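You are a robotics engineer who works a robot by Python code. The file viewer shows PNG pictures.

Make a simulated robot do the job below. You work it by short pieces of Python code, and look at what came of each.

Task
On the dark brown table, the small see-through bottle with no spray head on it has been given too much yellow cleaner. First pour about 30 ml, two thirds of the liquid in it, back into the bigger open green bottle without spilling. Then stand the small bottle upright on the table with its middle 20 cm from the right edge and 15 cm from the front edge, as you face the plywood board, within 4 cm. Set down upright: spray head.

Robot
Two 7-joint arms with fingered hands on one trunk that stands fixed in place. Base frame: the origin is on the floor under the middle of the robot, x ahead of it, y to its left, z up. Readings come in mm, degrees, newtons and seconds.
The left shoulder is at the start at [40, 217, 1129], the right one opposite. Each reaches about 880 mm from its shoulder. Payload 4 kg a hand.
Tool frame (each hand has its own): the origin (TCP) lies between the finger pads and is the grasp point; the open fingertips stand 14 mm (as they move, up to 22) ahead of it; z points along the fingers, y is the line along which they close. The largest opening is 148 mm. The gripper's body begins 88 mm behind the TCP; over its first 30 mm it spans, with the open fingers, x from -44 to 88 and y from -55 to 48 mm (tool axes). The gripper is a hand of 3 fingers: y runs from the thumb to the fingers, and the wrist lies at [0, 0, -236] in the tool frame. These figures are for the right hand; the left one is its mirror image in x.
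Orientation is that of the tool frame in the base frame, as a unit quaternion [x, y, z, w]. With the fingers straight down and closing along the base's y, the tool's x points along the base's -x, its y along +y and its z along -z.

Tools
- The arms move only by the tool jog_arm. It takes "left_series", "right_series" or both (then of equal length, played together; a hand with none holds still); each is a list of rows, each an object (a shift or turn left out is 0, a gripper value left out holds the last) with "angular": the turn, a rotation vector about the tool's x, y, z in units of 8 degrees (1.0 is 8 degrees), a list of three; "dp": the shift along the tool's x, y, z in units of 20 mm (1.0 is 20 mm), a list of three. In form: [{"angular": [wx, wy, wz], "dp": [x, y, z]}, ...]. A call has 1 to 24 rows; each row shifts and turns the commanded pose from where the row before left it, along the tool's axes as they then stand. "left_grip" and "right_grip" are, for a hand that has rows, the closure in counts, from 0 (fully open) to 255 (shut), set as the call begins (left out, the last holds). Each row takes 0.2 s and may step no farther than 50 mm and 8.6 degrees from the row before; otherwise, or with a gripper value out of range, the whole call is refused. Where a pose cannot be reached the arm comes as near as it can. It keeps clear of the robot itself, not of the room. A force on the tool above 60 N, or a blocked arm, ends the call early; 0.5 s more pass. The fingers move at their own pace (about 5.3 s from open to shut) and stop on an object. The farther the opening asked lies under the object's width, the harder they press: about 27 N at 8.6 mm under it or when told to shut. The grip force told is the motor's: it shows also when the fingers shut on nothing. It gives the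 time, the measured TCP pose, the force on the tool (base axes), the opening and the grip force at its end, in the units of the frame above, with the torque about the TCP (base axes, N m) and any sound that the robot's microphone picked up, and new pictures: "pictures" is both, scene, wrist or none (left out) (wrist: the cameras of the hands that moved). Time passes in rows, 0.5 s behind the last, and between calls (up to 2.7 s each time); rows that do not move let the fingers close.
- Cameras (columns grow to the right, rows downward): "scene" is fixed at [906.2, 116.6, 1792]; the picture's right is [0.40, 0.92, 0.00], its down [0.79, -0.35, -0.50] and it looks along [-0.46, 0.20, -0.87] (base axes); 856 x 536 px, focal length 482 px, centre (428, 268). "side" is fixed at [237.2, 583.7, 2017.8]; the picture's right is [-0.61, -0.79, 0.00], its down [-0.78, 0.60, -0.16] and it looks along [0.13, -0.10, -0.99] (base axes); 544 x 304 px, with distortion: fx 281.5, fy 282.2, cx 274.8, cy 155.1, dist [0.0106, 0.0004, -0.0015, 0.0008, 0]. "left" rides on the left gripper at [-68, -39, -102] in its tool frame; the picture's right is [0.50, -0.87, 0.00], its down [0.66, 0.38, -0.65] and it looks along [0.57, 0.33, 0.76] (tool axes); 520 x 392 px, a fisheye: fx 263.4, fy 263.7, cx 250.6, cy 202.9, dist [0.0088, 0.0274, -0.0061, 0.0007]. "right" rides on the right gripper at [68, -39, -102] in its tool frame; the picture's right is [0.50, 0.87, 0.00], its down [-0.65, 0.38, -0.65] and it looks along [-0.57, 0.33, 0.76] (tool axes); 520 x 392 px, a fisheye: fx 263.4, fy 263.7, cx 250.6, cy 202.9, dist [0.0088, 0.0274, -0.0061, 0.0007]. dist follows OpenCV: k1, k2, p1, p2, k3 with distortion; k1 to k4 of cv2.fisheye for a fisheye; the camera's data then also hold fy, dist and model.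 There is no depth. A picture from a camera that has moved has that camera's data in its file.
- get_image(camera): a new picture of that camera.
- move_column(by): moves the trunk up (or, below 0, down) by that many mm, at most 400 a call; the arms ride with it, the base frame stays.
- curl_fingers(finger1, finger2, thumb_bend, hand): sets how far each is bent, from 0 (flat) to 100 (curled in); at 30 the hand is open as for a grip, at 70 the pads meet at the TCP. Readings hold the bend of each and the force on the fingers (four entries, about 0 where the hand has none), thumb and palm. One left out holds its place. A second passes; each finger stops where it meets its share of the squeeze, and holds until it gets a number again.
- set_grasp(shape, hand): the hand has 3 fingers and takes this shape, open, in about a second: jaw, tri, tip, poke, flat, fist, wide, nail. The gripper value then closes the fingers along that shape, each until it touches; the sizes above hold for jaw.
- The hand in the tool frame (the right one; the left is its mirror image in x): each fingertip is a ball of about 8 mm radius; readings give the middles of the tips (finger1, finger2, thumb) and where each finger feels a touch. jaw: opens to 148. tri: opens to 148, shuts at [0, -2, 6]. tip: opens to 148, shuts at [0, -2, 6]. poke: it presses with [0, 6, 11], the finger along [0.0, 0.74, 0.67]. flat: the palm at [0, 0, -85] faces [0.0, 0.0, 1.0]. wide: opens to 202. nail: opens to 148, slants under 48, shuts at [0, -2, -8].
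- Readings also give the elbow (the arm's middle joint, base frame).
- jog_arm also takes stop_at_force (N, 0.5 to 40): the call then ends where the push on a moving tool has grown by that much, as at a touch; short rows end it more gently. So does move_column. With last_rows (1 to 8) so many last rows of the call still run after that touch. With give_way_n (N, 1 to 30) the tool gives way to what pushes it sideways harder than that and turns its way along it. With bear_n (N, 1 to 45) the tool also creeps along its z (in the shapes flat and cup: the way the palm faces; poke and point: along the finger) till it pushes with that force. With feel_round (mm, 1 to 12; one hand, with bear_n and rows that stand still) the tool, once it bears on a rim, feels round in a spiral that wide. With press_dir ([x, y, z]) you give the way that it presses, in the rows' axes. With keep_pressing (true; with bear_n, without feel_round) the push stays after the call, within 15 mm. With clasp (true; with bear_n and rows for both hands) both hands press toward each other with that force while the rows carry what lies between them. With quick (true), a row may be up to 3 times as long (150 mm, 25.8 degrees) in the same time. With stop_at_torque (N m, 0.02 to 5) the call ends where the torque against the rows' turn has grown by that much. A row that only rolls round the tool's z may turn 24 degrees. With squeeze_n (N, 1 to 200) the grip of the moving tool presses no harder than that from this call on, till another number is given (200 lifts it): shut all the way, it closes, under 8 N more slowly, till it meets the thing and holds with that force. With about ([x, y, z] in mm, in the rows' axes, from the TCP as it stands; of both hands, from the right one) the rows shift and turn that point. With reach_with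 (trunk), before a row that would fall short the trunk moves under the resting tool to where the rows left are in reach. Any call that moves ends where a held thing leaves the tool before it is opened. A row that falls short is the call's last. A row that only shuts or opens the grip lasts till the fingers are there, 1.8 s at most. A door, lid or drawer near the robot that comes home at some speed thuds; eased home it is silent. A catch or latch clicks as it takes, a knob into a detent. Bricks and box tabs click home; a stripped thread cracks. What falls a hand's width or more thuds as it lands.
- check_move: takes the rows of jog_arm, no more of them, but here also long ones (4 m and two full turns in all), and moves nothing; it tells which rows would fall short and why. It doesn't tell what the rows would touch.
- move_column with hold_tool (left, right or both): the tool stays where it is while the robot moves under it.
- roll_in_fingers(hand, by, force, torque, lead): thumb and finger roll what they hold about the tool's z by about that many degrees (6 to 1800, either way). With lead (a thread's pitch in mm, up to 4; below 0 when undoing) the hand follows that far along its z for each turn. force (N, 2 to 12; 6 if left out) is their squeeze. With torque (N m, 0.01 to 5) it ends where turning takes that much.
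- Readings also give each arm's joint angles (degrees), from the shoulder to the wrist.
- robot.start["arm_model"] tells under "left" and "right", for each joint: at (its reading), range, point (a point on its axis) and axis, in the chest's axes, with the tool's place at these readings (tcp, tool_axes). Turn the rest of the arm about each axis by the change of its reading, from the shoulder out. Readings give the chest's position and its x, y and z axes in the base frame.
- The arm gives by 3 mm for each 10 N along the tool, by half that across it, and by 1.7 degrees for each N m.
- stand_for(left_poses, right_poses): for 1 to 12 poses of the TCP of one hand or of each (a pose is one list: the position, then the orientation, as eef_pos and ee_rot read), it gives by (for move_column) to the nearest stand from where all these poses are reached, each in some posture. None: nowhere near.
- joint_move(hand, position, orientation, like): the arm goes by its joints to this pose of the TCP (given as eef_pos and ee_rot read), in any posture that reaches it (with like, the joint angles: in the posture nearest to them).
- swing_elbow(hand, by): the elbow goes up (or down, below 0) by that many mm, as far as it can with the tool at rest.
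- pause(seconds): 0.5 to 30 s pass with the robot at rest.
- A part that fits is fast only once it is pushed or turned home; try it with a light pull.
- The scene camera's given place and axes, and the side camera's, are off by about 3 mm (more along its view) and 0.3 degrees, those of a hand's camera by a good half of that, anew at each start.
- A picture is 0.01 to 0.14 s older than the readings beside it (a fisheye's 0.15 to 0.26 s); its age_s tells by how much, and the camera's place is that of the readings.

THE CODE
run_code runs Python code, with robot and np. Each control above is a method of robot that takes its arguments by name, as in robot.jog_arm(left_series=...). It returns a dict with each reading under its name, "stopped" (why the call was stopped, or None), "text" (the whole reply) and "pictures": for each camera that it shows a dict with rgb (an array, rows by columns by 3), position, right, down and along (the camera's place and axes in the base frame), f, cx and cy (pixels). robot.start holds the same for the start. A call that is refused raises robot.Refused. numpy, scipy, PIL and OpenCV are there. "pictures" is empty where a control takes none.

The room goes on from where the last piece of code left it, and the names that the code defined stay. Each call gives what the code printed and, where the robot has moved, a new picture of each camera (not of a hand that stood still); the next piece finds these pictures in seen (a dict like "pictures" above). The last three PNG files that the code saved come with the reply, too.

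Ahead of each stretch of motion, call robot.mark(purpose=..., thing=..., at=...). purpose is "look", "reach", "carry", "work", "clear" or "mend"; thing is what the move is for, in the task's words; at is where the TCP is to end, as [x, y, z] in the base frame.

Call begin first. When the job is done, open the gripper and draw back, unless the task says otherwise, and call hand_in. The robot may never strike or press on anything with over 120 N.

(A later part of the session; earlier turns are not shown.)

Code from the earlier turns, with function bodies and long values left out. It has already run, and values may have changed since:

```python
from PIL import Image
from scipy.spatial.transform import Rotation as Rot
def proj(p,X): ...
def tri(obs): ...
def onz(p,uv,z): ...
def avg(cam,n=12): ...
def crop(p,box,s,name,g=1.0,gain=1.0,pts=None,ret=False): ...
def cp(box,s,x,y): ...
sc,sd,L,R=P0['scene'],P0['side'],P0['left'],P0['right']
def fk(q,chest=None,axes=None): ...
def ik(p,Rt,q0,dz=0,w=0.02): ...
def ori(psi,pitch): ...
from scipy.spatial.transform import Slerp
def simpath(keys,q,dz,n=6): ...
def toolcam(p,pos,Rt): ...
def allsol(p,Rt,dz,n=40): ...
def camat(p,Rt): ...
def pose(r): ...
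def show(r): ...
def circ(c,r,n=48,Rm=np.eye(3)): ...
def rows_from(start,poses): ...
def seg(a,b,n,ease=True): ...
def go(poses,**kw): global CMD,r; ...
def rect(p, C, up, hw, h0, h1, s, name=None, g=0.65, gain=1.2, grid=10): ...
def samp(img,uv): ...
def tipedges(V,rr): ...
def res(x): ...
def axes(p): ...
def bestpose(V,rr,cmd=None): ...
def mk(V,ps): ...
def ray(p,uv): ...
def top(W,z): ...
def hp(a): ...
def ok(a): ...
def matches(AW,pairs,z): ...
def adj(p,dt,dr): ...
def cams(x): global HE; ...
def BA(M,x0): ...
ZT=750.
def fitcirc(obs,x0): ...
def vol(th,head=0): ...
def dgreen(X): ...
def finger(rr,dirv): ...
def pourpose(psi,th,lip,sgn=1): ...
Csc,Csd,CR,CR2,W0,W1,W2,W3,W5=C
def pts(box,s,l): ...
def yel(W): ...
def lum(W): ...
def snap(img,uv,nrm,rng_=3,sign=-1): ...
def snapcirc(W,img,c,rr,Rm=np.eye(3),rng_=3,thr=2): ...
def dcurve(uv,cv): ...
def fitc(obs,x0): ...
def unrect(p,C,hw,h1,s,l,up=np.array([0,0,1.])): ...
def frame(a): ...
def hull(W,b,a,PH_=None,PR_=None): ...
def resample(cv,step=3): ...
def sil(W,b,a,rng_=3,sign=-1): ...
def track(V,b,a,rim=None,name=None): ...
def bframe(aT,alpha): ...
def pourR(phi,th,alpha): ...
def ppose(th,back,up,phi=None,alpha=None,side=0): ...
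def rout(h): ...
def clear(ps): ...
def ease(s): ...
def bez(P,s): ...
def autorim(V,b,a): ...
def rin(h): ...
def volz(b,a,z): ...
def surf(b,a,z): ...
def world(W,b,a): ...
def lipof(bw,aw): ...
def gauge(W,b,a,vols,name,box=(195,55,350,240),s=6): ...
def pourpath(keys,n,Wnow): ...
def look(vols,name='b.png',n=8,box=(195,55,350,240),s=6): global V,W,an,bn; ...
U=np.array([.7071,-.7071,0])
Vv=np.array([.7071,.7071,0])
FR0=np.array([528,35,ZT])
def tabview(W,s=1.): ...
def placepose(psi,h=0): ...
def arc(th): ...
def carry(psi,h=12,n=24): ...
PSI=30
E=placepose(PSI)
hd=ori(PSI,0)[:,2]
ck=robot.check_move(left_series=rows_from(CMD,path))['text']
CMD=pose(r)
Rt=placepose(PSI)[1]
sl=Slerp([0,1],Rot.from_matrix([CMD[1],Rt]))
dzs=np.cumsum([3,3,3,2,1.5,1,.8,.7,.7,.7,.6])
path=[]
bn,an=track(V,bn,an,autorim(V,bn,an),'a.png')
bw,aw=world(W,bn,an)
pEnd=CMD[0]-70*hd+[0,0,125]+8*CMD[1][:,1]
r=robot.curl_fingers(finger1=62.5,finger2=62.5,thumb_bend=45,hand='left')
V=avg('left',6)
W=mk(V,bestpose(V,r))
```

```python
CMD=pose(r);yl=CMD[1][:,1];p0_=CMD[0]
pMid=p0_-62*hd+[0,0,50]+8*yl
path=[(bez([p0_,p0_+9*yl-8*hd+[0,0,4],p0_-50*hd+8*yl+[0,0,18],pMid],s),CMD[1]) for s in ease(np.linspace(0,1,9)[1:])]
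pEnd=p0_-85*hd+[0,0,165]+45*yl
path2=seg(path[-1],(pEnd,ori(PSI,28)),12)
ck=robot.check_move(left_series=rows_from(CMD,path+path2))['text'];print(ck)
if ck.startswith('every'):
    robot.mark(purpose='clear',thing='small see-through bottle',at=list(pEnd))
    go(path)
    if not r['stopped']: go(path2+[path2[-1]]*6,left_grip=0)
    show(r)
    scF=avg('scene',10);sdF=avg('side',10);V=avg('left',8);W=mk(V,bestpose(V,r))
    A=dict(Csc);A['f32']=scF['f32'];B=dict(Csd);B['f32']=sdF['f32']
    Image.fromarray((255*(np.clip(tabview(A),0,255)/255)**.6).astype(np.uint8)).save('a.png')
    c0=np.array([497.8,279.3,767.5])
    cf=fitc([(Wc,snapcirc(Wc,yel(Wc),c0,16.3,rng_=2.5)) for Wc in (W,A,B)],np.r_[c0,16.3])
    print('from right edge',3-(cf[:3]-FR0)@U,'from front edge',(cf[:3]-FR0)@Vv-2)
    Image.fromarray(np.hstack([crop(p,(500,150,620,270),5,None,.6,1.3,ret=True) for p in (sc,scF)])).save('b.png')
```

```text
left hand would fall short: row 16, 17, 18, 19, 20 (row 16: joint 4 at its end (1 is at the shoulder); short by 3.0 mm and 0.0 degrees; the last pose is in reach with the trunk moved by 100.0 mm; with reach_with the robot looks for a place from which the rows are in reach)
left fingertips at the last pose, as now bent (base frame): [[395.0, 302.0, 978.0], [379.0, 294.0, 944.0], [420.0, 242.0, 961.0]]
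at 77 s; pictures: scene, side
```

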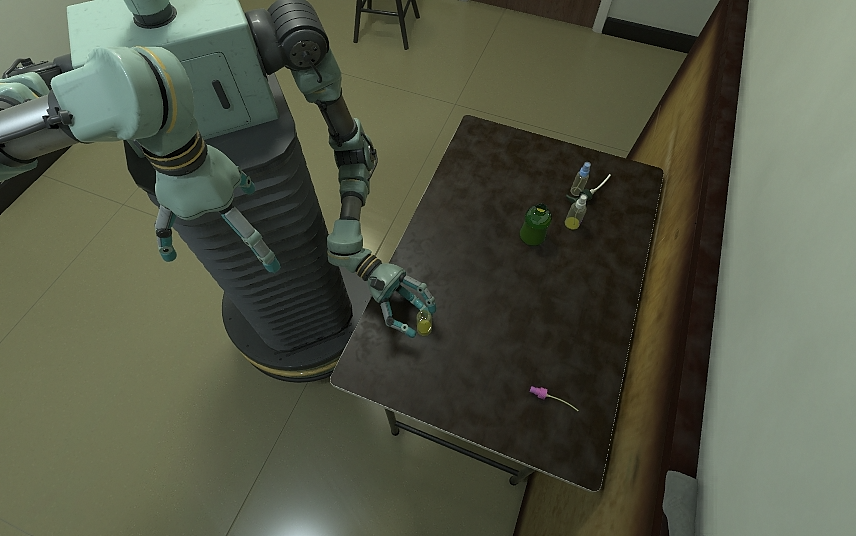

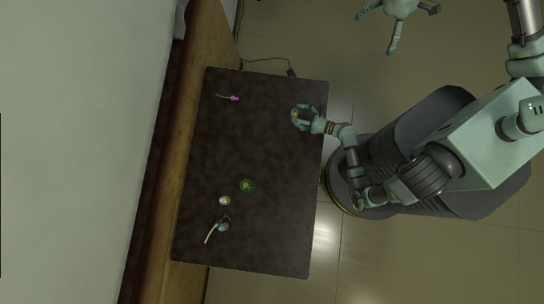

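```python
pEnd=p0_-62*hd+[0,0,150]+100*yl
path2=seg(path[-1],(pEnd,CMD[1]),14)
ck=robot.check_move(left_series=rows_from(CMD,path+path2))['text'];print(ck)
if ck.startswith('every'):
    robot.mark(purpose='clear',thing='small see-through bottle',at=list(pEnd))
    go(path)
    if not r['stopped']: go(path2+[path2[-1]]*4,left_grip=0)
    show(r)
    scF=avg('scene',10);sdF=avg('side',10);V=avg('left',8);W=mk(V,bestpose(V,r))
    A=dict(Csc);A['f32']=scF['f32'];B=dict(Csd);B['f32']=sdF['f32']
    Image.fromarray((255*(np.clip(tabview(A),0,255)/255)**.6).astype(np.uint8)).save('a.png')
    c0=np.array([497.8,279.3,767.5])
    cf=fitc([(Wc,snapcirc(Wc,yel(Wc),c0,16.3,rng_=2.5)) for Wc in (A,B)],np.r_[c0,16.3])
    print('from right edge',3-(cf[:3]-FR0)@U,'from front edge',(cf[:3]-FR0)@Vv-2)
    Image.fromarray(np.hstack([crop(p,(500,150,620,270),5,None,.6,1.3,ret=True) for p in (sc,scF)])).save('b.png')
```

```text
left hand would fall short: row 21 (row 21: joint 4 at its end (1 is at the shoulder); short by 8.0 mm and 0.0 degrees; the last pose is in reach with the trunk moved by 50.0 mm; with reach_with the robot looks for a place from which the rows are in reach)
left fingertips at the last pose, as now bent (base frame): [[384.0, 360.0, 966.0], [375.0, 356.0, 929.0], [412.0, 301.0, 948.0]]
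at 77 s; pictures: scene, side
```

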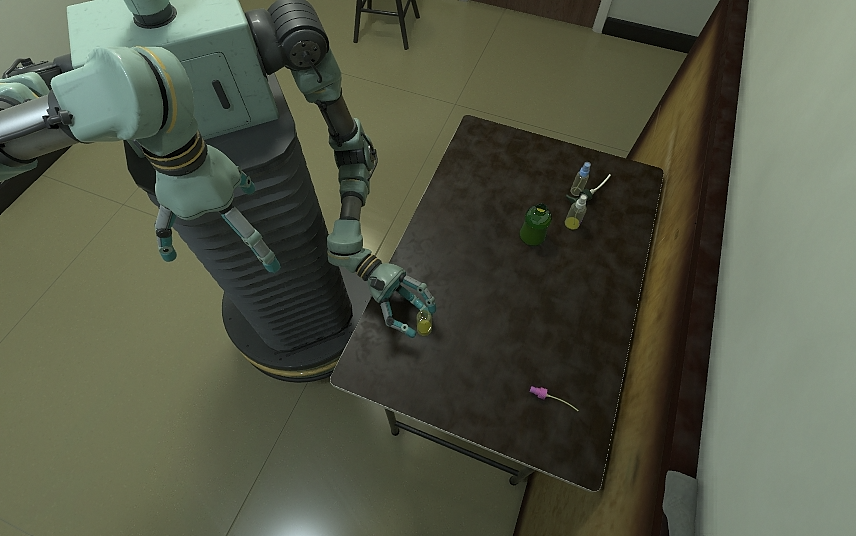

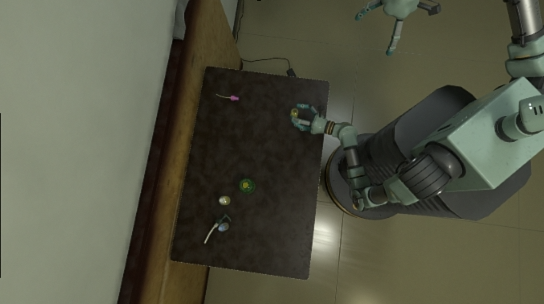

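```python
for pEnd,psi in (([415,390,925],25),([425,390,915],25),([430,370,900],30)):
    pEnd=np.array(pEnd,float);path2=seg(path[-1],(pEnd,ori(psi,13)),14)
    ck=robot.check_move(left_series=rows_from(CMD,path+path2))['text'];print(ck)
    if ck.startswith('every'):break
if ck.startswith('every'):
    robot.mark(purpose='clear',thing='small see-through bottle',at=list(pEnd))
    go(path)
    if not r['stopped']: go(path2+[path2[-1]]*4,left_grip=0)
    show(r)
    scF=avg('scene',10);sdF=avg('side',10);V=avg('left',8);W=mk(V,bestpose(V,r))
    A=dict(Csc);A['f32']=scF['f32'];B=dict(Csd);B['f32']=sdF['f32']
    Image.fromarray((255*(np.clip(tabview(A),0,255)/255)**.6).astype(np.uint8)).save('a.png')
    c0=np.array([497.8,279.3,767.5])
    cf=fitc([(Wc,snapcirc(Wc,yel(Wc),c0,16.3,rng_=2.5)) for Wc in (A,B)],np.r_[c0,16.3])
    print('from right edge',3-(cf[:3]-FR0)@U,'from front edge',(cf[:3]-FR0)@Vv-2)
    Image.fromarray(np.hstack([crop(p,(500,150,620,270),5,None,.6,1.3,ret=True) for p in (sc,scF)])).save('b.png')
```

```text
every row is in reach
left fingertips at the last pose, as now bent (base frame): [[420.0, 406.0, 941.0], [412.0, 403.0, 904.0], [444.0, 345.0, 923.0]]
err [ 1.9  0.9 -0.2] [0. 0. 0.]
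err [ 1.3  1.5 -1.2] [0.  0.4 0.3]
stopped None
clock 83.1
left_eef_pos [416.3, 391.5, 923.8]
left_ee_rot [-0.171, 0.766, 0.137, 0.605]
left_force [-0.4, -0.4, 1.1]
left_torque [0.01, -0.01, 0.01]
left_gripper_width 147.5
left_gripper_force 0.0
left_bend [30.0, 30.0, 30.0]
left_finger forces [0.0, 0.1, 0.0, 0.0, 0.0, 0.1]
left_fingertips [[-71.5, 41.1, 6.5], [70.9, 40.6, 5.8], [-0.1, -82.1, 4.8]]
left_joint angles [-19.8, 37.3, -11.2, 135.5, 120.8, 75.6, -43.0]
left_elbow [-33.9, 435.0, 941.7]
chest position [4.6, 1.3, 1227.4]
[498.04 278.96 765.18  16.91] 0.31
from right edge 196.68634020156767 from front edge 149.32382738568342
at 83 s; pictures: scene, left, side, a.png, b.png
```

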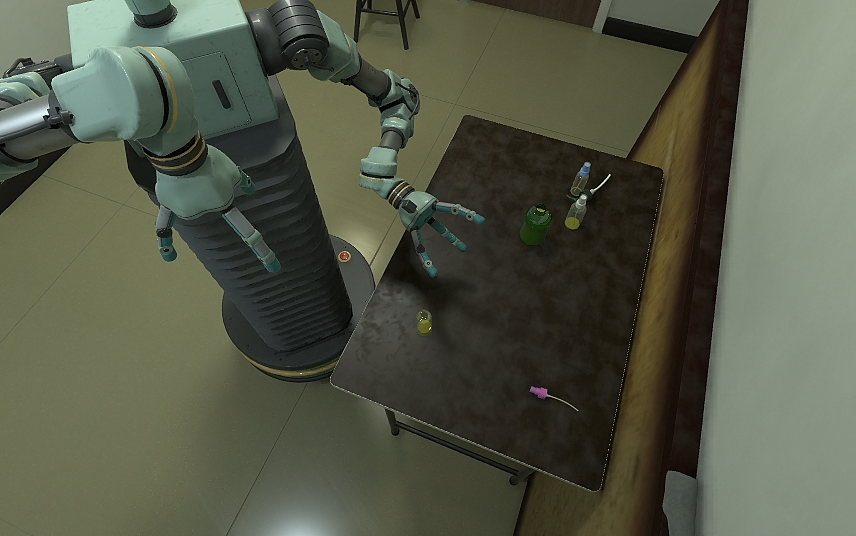

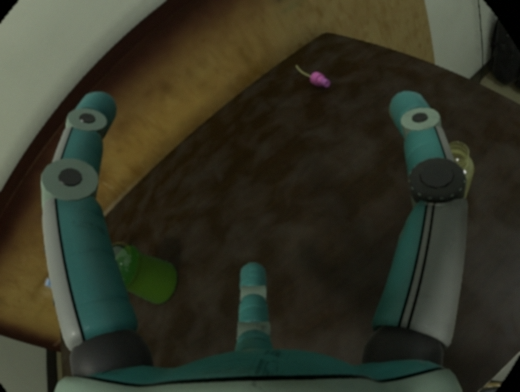

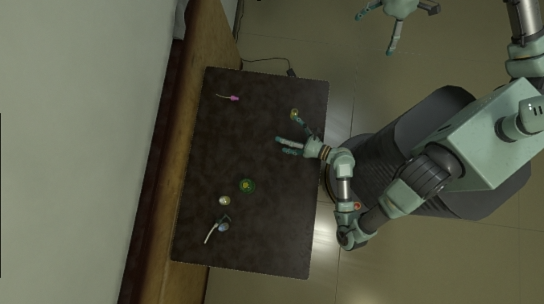

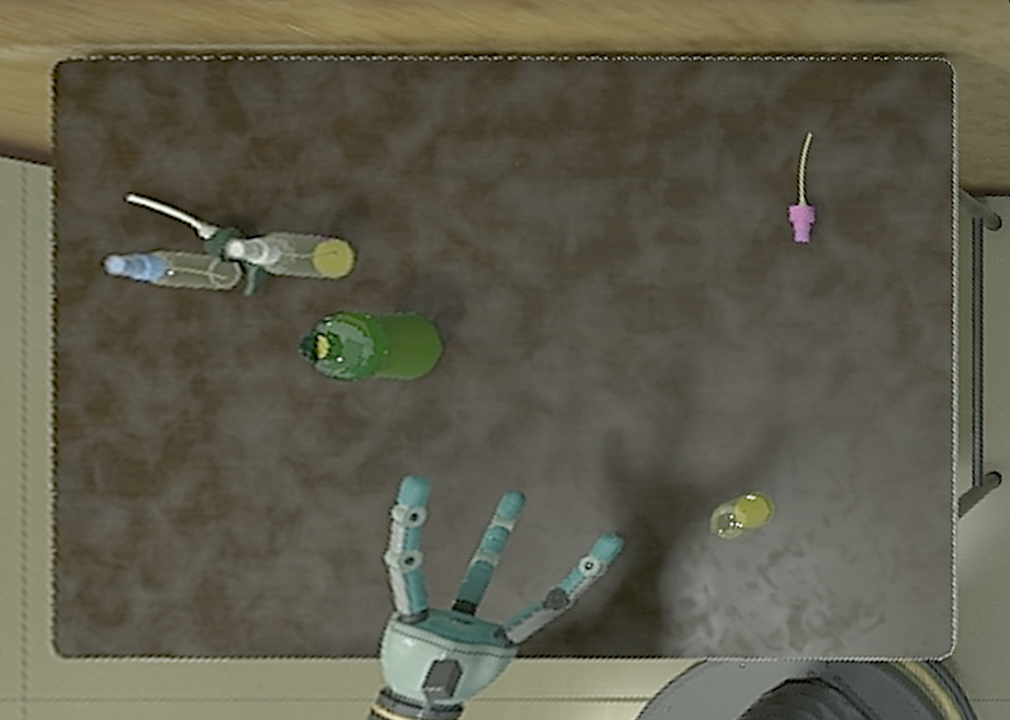

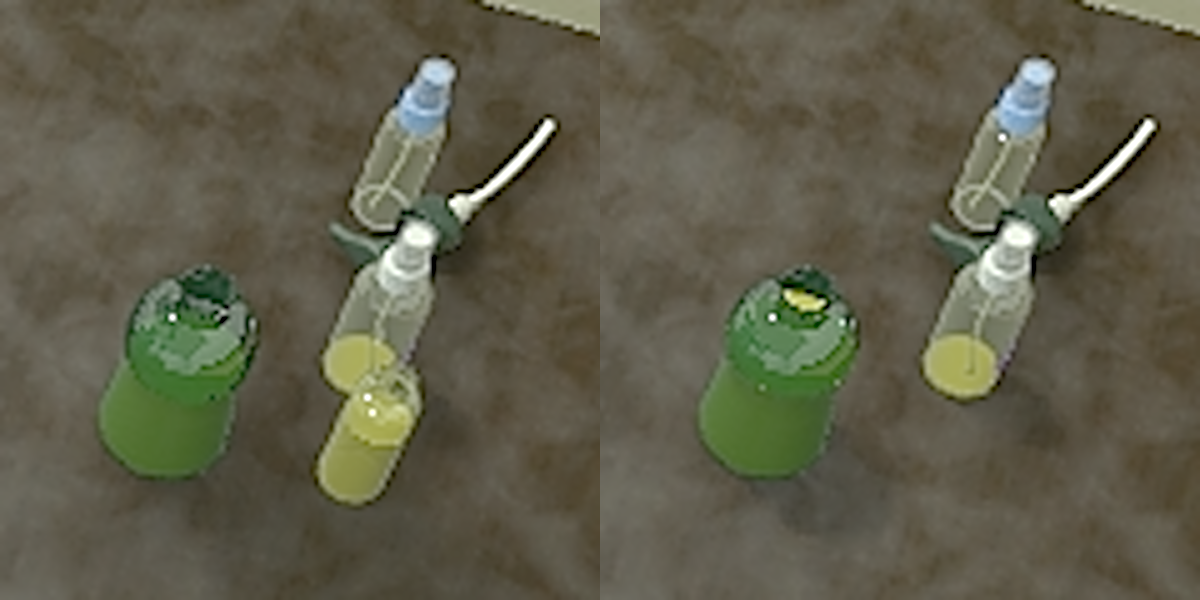

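Request:
hand_in()

```text
Handed in.
```

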